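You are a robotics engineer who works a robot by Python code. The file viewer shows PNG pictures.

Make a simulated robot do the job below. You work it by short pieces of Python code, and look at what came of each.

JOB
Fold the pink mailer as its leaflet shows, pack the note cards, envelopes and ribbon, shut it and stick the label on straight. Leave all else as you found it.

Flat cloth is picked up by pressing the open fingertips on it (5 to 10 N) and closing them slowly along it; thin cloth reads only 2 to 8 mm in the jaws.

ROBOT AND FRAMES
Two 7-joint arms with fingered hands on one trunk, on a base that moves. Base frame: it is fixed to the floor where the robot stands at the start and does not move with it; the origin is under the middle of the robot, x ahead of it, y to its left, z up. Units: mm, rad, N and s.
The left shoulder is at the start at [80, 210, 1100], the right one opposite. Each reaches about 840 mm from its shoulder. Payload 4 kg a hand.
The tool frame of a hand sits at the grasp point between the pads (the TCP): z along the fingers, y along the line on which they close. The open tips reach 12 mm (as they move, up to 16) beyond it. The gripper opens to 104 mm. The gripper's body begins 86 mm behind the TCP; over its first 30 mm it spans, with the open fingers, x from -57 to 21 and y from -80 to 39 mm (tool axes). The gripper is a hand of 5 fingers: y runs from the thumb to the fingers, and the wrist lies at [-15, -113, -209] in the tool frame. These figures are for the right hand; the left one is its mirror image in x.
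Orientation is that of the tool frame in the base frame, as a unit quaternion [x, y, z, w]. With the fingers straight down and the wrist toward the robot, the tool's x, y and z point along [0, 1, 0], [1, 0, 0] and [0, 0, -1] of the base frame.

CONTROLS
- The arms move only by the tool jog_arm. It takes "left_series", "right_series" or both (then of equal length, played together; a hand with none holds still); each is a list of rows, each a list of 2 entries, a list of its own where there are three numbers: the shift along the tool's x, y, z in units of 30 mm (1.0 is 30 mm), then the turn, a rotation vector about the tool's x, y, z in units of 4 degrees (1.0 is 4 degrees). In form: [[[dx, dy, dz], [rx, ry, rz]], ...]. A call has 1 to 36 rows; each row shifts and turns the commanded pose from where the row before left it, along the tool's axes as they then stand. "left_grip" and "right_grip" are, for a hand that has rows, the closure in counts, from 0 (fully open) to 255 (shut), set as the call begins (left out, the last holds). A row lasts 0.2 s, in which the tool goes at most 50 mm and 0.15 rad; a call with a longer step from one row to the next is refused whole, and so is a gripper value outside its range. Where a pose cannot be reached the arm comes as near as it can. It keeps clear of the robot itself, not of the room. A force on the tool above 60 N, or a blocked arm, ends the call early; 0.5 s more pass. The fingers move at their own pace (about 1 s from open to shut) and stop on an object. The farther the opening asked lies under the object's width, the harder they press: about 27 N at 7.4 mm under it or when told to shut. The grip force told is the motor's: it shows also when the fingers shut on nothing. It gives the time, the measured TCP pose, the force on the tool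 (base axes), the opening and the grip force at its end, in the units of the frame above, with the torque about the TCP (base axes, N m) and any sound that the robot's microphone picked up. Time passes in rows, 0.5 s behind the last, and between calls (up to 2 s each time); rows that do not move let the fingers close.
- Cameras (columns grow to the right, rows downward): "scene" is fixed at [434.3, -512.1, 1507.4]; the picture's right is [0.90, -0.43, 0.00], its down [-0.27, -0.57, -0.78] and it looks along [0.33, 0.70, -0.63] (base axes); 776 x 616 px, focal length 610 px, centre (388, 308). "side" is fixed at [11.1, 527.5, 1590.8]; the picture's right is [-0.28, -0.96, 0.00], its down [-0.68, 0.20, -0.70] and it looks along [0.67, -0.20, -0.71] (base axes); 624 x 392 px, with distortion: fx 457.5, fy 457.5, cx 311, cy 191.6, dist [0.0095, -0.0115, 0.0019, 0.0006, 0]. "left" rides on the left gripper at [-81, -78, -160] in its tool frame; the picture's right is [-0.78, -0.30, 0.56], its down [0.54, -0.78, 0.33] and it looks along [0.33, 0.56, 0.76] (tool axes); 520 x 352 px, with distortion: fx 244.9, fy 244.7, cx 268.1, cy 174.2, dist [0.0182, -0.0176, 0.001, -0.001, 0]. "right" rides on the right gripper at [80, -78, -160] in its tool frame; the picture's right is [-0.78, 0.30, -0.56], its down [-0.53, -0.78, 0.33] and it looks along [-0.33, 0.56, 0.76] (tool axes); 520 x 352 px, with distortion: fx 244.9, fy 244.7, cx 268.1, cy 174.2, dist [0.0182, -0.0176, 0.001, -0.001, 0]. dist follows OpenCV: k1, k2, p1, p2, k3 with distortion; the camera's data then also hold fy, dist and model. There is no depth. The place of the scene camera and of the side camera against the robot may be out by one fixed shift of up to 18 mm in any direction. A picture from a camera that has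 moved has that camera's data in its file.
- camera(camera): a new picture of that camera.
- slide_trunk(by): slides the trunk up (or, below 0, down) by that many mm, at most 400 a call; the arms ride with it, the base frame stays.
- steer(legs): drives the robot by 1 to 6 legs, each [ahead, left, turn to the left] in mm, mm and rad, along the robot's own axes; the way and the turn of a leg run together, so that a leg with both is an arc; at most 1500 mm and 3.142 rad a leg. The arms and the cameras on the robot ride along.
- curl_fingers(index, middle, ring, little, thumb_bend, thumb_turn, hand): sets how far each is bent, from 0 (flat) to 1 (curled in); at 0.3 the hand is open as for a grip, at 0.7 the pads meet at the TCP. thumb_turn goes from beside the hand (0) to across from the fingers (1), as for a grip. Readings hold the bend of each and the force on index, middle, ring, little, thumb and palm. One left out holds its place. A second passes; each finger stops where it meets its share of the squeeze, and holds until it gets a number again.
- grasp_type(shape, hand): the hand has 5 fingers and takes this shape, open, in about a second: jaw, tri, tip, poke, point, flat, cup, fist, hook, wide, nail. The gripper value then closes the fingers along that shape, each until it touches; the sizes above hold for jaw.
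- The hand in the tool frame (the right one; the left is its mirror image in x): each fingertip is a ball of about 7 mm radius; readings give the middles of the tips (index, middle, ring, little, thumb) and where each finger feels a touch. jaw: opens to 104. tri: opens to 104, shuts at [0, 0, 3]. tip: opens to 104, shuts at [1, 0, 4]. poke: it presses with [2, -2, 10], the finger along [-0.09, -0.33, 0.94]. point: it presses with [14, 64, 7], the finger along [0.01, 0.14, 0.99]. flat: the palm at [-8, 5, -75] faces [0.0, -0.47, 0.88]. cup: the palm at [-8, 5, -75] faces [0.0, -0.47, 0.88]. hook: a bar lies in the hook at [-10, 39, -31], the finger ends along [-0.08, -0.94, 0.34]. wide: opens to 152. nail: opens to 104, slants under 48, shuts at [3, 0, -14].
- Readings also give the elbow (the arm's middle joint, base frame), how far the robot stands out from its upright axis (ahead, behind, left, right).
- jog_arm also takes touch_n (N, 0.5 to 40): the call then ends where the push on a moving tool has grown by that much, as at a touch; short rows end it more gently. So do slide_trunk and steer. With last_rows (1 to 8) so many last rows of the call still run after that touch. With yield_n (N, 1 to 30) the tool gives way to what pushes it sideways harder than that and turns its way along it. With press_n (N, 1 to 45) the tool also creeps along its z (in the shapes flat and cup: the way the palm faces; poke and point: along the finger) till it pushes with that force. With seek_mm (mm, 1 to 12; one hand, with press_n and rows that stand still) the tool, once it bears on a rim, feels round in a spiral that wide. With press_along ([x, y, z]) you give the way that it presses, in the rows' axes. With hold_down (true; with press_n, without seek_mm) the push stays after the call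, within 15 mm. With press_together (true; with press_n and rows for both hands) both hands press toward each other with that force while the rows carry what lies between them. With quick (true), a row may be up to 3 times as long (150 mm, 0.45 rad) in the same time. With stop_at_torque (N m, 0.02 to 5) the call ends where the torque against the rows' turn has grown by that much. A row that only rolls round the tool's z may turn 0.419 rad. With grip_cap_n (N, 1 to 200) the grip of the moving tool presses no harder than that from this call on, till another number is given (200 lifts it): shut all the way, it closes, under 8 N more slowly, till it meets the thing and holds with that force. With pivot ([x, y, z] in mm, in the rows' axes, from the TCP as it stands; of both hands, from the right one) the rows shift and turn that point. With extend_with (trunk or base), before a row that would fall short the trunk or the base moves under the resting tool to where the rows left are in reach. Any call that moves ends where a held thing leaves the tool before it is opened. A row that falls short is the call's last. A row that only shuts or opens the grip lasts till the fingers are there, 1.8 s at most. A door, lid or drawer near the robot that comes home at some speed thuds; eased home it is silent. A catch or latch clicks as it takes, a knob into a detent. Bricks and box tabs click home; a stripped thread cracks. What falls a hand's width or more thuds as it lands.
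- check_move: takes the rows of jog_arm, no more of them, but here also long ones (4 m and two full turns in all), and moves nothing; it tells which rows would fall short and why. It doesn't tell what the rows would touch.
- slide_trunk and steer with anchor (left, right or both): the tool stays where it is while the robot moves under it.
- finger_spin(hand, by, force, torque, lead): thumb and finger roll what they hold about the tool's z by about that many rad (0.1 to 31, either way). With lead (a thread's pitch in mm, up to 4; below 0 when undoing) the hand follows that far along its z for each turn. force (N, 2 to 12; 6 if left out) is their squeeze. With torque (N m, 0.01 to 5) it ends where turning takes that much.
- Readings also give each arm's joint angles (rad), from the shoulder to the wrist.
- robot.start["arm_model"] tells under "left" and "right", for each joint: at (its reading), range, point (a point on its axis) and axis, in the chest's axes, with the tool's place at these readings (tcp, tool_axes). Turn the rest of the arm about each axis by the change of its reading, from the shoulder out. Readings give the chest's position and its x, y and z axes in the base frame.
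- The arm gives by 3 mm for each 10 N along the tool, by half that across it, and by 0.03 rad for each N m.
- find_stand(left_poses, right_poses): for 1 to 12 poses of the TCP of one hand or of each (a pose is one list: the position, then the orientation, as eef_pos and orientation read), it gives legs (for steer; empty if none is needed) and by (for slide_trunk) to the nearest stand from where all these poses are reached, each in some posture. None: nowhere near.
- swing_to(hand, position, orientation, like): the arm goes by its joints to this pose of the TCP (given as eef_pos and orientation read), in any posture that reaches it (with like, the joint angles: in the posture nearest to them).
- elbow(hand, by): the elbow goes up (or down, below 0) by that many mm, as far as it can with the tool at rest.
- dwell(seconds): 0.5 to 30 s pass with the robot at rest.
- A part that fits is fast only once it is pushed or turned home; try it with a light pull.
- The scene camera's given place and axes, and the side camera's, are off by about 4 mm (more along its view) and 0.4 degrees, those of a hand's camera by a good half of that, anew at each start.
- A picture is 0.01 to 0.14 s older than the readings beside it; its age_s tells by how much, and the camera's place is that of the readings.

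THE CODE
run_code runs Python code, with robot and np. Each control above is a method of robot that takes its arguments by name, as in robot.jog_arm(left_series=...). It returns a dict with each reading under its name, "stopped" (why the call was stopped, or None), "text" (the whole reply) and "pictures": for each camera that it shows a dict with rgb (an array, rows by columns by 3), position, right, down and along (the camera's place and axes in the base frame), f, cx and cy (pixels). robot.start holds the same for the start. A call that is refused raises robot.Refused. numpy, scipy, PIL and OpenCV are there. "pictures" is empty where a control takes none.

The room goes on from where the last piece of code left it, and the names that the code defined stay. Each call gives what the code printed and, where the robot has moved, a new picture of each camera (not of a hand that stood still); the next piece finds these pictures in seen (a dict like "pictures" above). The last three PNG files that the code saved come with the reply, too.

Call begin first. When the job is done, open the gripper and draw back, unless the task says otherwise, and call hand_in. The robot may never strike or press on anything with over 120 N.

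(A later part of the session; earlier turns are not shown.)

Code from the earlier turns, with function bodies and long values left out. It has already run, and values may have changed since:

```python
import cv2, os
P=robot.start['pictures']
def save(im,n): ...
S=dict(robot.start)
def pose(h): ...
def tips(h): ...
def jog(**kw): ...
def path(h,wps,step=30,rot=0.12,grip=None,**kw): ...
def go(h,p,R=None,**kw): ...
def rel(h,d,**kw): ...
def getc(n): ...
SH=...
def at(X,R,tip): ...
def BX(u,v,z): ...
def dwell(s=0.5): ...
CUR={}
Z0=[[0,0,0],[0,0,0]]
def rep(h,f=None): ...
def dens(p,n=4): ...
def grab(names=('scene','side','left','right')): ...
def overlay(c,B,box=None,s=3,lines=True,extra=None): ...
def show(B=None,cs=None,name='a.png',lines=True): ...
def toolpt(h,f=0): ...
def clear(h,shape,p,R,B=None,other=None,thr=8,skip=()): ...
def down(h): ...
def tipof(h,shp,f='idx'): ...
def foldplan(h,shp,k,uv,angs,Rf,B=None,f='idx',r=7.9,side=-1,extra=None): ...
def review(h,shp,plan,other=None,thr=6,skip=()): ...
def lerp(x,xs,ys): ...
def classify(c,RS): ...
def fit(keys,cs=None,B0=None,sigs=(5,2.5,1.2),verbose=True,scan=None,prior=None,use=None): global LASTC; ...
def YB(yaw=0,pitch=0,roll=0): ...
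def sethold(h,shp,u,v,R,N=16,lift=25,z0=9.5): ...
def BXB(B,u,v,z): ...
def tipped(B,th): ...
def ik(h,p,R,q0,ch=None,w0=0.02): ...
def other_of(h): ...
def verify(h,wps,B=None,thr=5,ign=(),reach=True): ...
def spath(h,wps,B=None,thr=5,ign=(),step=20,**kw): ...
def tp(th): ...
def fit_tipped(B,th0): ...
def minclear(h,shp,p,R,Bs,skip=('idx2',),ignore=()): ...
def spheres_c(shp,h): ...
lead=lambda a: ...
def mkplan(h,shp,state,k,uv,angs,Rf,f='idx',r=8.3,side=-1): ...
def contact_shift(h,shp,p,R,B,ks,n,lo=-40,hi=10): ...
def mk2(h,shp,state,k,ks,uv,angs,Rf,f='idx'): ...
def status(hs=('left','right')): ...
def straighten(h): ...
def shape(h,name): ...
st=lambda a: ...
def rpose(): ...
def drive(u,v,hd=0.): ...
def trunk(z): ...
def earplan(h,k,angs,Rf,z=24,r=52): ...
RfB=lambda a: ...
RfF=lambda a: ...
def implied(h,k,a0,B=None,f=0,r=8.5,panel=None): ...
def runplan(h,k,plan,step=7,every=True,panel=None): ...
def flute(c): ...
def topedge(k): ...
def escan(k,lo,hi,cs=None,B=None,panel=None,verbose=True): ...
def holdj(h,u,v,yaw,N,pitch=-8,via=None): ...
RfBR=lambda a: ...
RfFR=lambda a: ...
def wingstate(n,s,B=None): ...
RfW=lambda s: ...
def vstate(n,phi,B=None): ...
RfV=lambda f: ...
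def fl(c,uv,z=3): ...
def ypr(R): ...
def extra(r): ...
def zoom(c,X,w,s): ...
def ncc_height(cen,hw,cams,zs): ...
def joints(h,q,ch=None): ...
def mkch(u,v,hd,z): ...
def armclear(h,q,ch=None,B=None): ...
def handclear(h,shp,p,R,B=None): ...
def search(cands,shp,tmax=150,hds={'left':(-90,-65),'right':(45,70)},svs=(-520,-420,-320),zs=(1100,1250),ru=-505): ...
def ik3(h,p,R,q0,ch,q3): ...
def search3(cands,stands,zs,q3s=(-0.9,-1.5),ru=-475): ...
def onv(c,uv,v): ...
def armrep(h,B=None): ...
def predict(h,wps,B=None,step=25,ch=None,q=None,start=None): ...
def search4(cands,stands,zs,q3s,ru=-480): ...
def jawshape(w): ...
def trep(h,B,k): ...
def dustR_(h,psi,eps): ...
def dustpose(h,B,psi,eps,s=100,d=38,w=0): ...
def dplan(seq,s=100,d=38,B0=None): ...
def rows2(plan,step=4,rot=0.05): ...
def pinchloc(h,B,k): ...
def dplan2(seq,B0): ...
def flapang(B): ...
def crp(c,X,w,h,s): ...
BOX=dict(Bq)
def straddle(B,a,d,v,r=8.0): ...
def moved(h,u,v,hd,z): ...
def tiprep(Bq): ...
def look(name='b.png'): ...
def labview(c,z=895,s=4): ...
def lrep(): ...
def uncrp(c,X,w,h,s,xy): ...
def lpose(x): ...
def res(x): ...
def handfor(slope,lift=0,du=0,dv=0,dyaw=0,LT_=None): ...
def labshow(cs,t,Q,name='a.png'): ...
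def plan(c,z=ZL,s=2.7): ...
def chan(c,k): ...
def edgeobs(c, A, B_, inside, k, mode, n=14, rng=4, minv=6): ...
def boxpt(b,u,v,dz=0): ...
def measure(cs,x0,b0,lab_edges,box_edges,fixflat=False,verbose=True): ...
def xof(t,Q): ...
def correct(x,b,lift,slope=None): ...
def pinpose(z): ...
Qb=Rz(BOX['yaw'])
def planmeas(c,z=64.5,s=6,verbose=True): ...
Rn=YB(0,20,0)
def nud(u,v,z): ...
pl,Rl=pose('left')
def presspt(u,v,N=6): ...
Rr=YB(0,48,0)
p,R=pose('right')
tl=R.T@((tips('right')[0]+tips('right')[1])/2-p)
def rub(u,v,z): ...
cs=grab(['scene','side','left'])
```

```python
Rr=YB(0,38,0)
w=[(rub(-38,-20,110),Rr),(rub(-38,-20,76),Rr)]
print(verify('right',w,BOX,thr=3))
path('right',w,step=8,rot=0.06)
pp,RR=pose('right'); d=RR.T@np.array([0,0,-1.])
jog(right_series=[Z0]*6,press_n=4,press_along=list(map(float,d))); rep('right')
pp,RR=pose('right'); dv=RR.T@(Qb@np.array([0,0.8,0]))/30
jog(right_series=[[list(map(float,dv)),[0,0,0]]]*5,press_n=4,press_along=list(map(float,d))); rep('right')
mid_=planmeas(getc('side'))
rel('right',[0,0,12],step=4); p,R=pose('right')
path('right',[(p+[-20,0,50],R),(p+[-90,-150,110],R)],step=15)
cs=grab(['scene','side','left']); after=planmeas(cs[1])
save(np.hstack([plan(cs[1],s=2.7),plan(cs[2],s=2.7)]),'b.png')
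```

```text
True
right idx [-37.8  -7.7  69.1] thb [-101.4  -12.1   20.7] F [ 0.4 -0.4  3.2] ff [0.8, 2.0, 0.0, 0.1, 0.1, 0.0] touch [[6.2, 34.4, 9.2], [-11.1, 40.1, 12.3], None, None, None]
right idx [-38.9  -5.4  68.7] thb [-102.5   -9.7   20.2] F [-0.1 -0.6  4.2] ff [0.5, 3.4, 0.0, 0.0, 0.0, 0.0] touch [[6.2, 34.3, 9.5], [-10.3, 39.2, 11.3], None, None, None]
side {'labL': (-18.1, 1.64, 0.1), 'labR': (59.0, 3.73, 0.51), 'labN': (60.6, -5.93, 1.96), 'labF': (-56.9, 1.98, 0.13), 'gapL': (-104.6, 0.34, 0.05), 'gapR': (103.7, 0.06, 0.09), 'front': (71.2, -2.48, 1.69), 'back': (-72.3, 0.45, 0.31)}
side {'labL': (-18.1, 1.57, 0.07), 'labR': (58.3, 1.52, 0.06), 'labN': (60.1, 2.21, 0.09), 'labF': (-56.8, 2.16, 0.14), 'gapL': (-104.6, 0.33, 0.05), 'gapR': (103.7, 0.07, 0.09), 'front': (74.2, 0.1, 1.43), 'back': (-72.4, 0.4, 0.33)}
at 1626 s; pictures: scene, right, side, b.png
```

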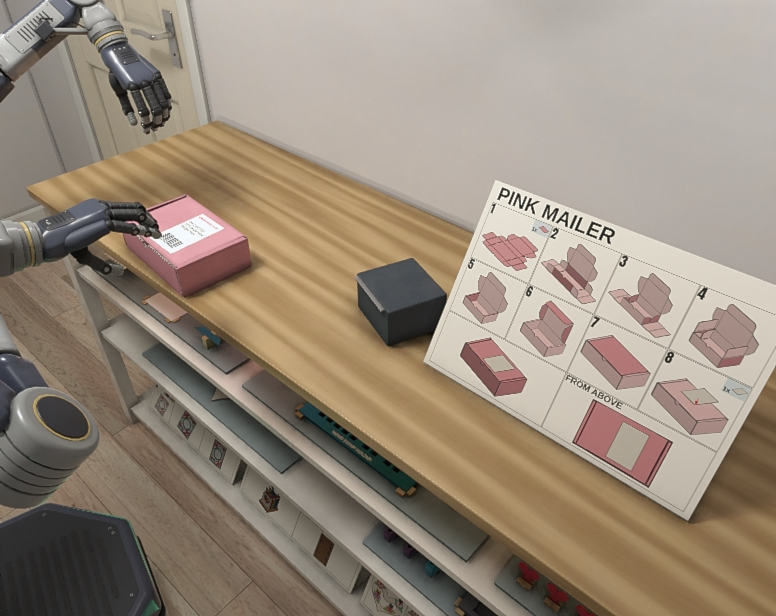

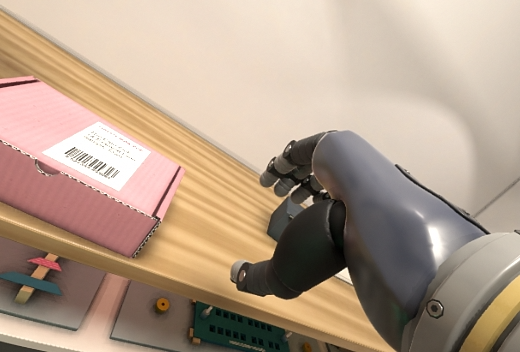

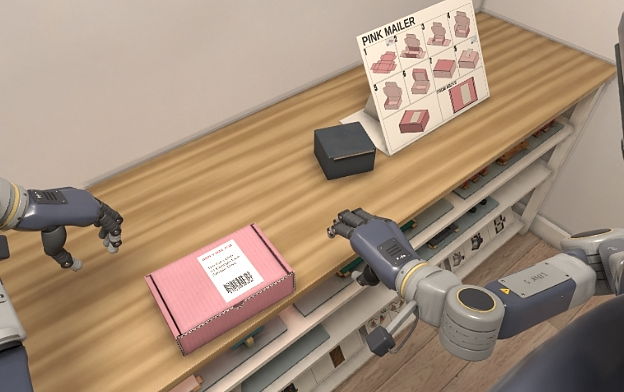

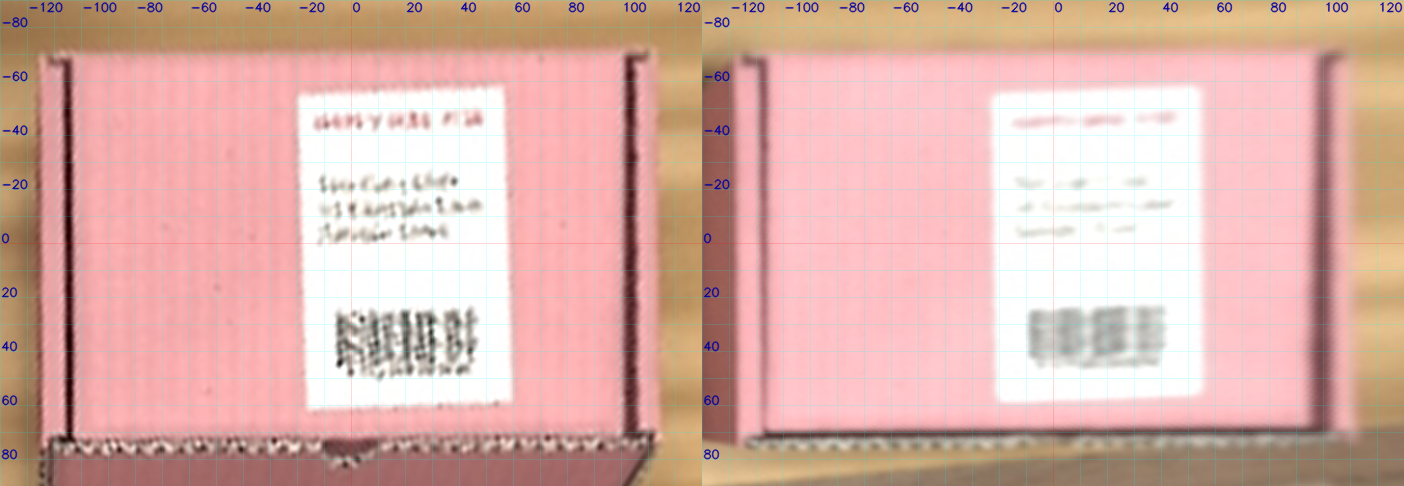

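```python
jog(left_series=[Z0]*5,right_series=[Z0]*5,left_grip=0,right_grip=0,grip_cap_n=200); CUR['left']=CUR['right']='jaw'
rel('right',[0,0,50],step=20)
(u0,v0),h0=rpose(); drive(u0-260,v0,h0)
dwell(20); status()
sc=getc('scene'); sd=getc('side'); planmeas(sd)
print(type(P), list(P.keys()) if isinstance(P,dict) else None)
s0=robot.start['pictures']
a=np.hstack([s0['scene']['rgb'],sc['rgb']]); b_=np.hstack([cv2.resize(s0['side']['rgb'],(776,487)),cv2.resize(sd['rgb'],(776,487))])
save(np.vstack([a,b_]),'a.png')
cr=getc('right')
save(np.vstack([np.hstack([crp(sc,BX(0,0,40),87.5,62.5,4),crp(sd,BX(0,0,40),100,71.43,3.5)[:500,:700]])]),'b.png')
```

```text
robot (array([-923.59,   -2.11]), np.float64(-14.435886647681556))
left p [-315.9  192.3 1031.8] z [-0.   -0.01 -1.  ] y [ 0.05 -1.    0.01] F [-0.4  0.4 -0.1] ff [0.0, 0.1, 0.0, 0.1, 0.0, 0.0] w 96.8 q [ 0.82  1.19 -0.66  1.04  1.37 -1.87 -1.2 ] elbow [-570.  340. 1093.]
right p [-525.5 -127.9 1037.4] z [ 0.61 -0.05 -0.79] y [ 0.79 -0.06  0.61] F [-0.6  0.3  0.6] ff [0.0, 0.0, 0.0, 0.1, 0.1, 0.1] w 98.1 q [ 0.59  0.76 -1.79  2.33 -0.48 -1.61  1.16] elbow [-772. -395. 1003.]
t 1656.9 stopped None
side {'labL': (-18.1, 1.62, 0.08), 'labR': (58.3, 1.54, 0.07), 'labN': (60.2, 2.28, 0.13), 'labF': (-56.7, 2.17, 0.14), 'gapL': (-104.6, 0.41, 0.08), 'gapR': (103.7, 0.09, 0.1), 'front': (74.2, 0.08, 1.5), 'back': (-72.4, 0.42, 0.35)}
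<class 'dict'> ['scene', 'right', 'left', 'side']
at 1660 s; pictures: scene, right, left, side, a.png, b.png
```

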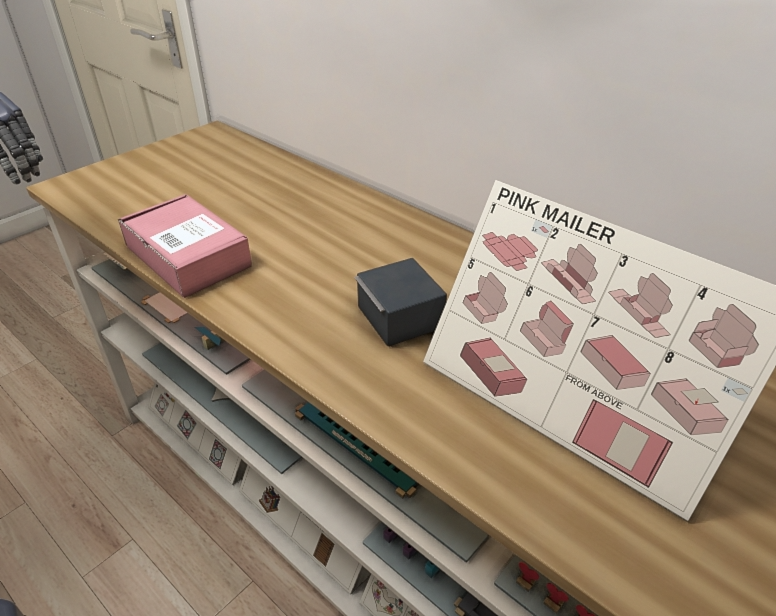

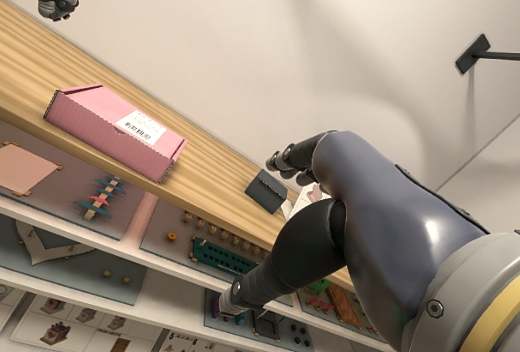

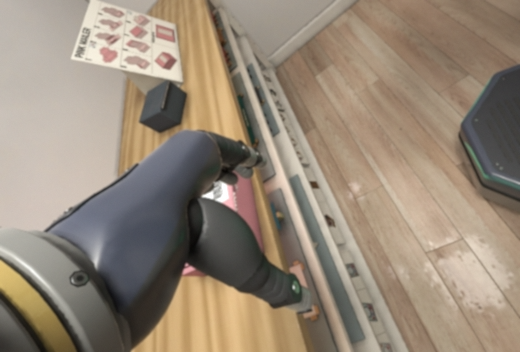

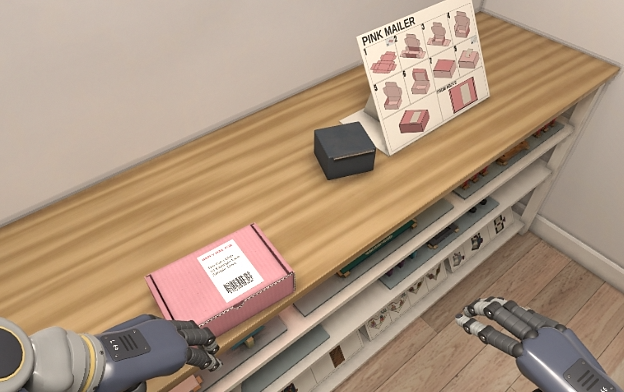

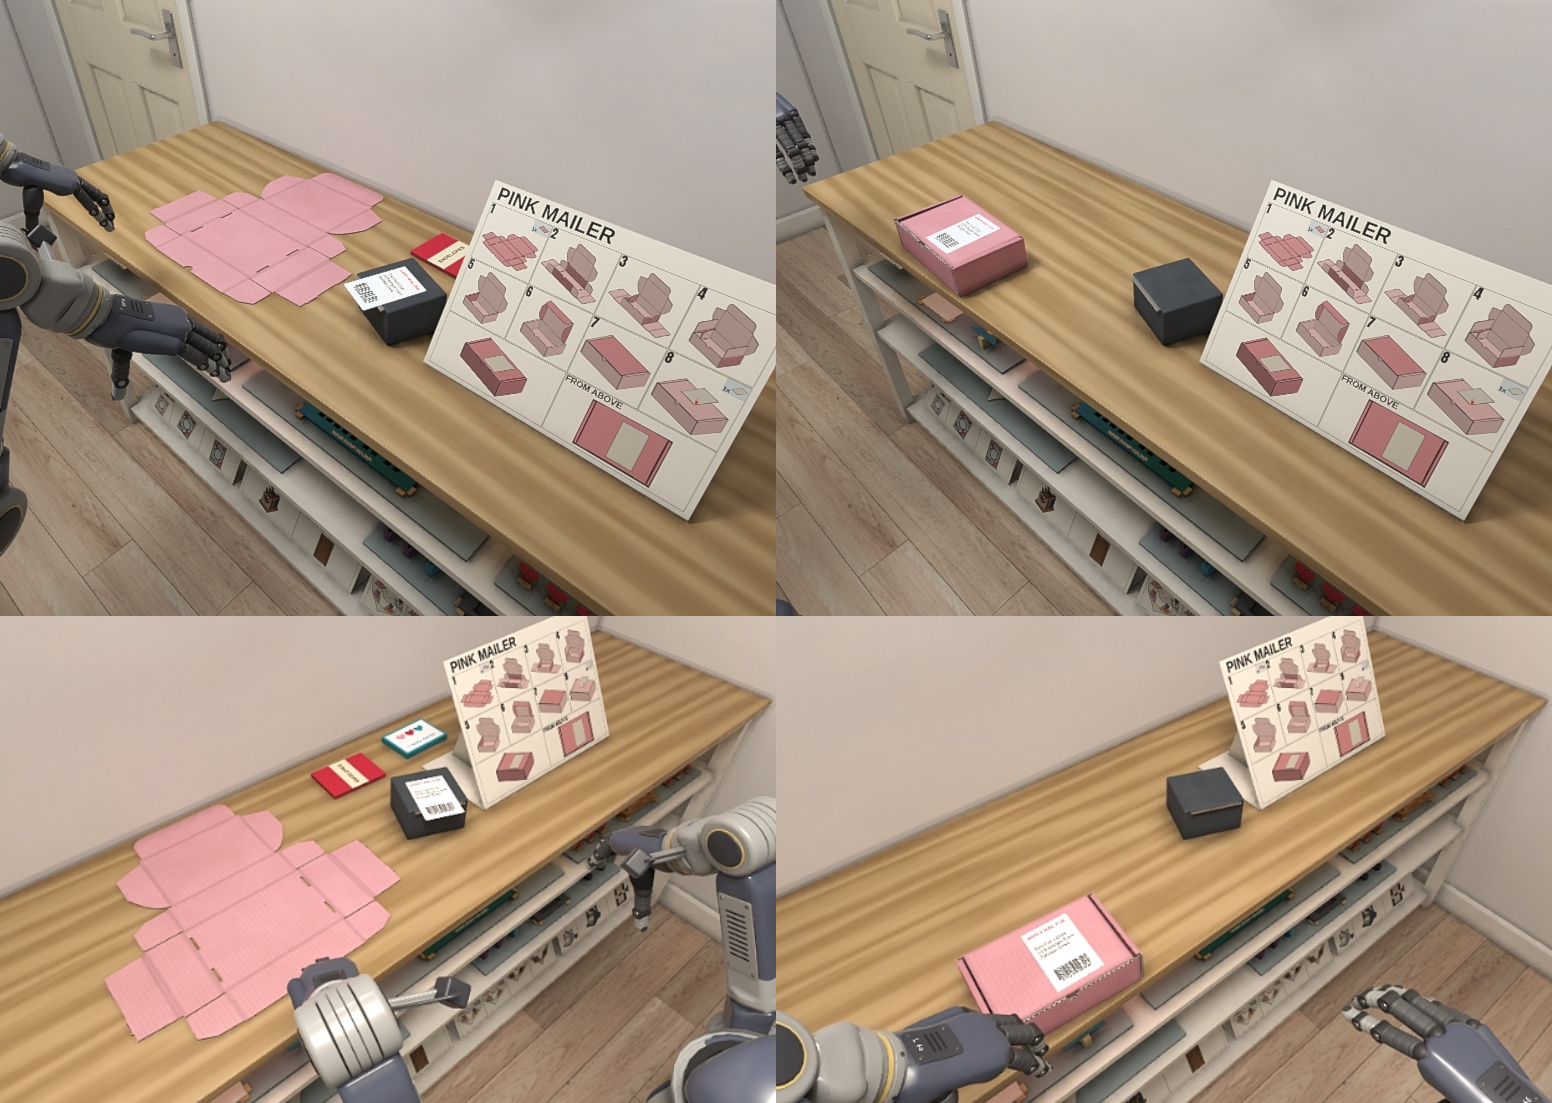

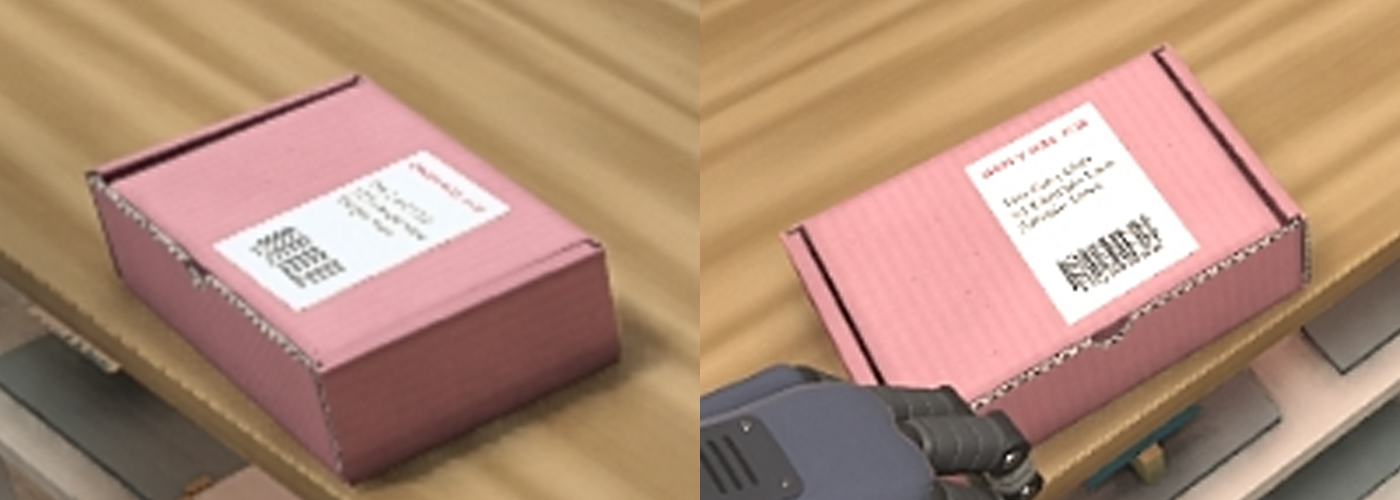

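Request:
hand_in()

```text
Handed in.
```

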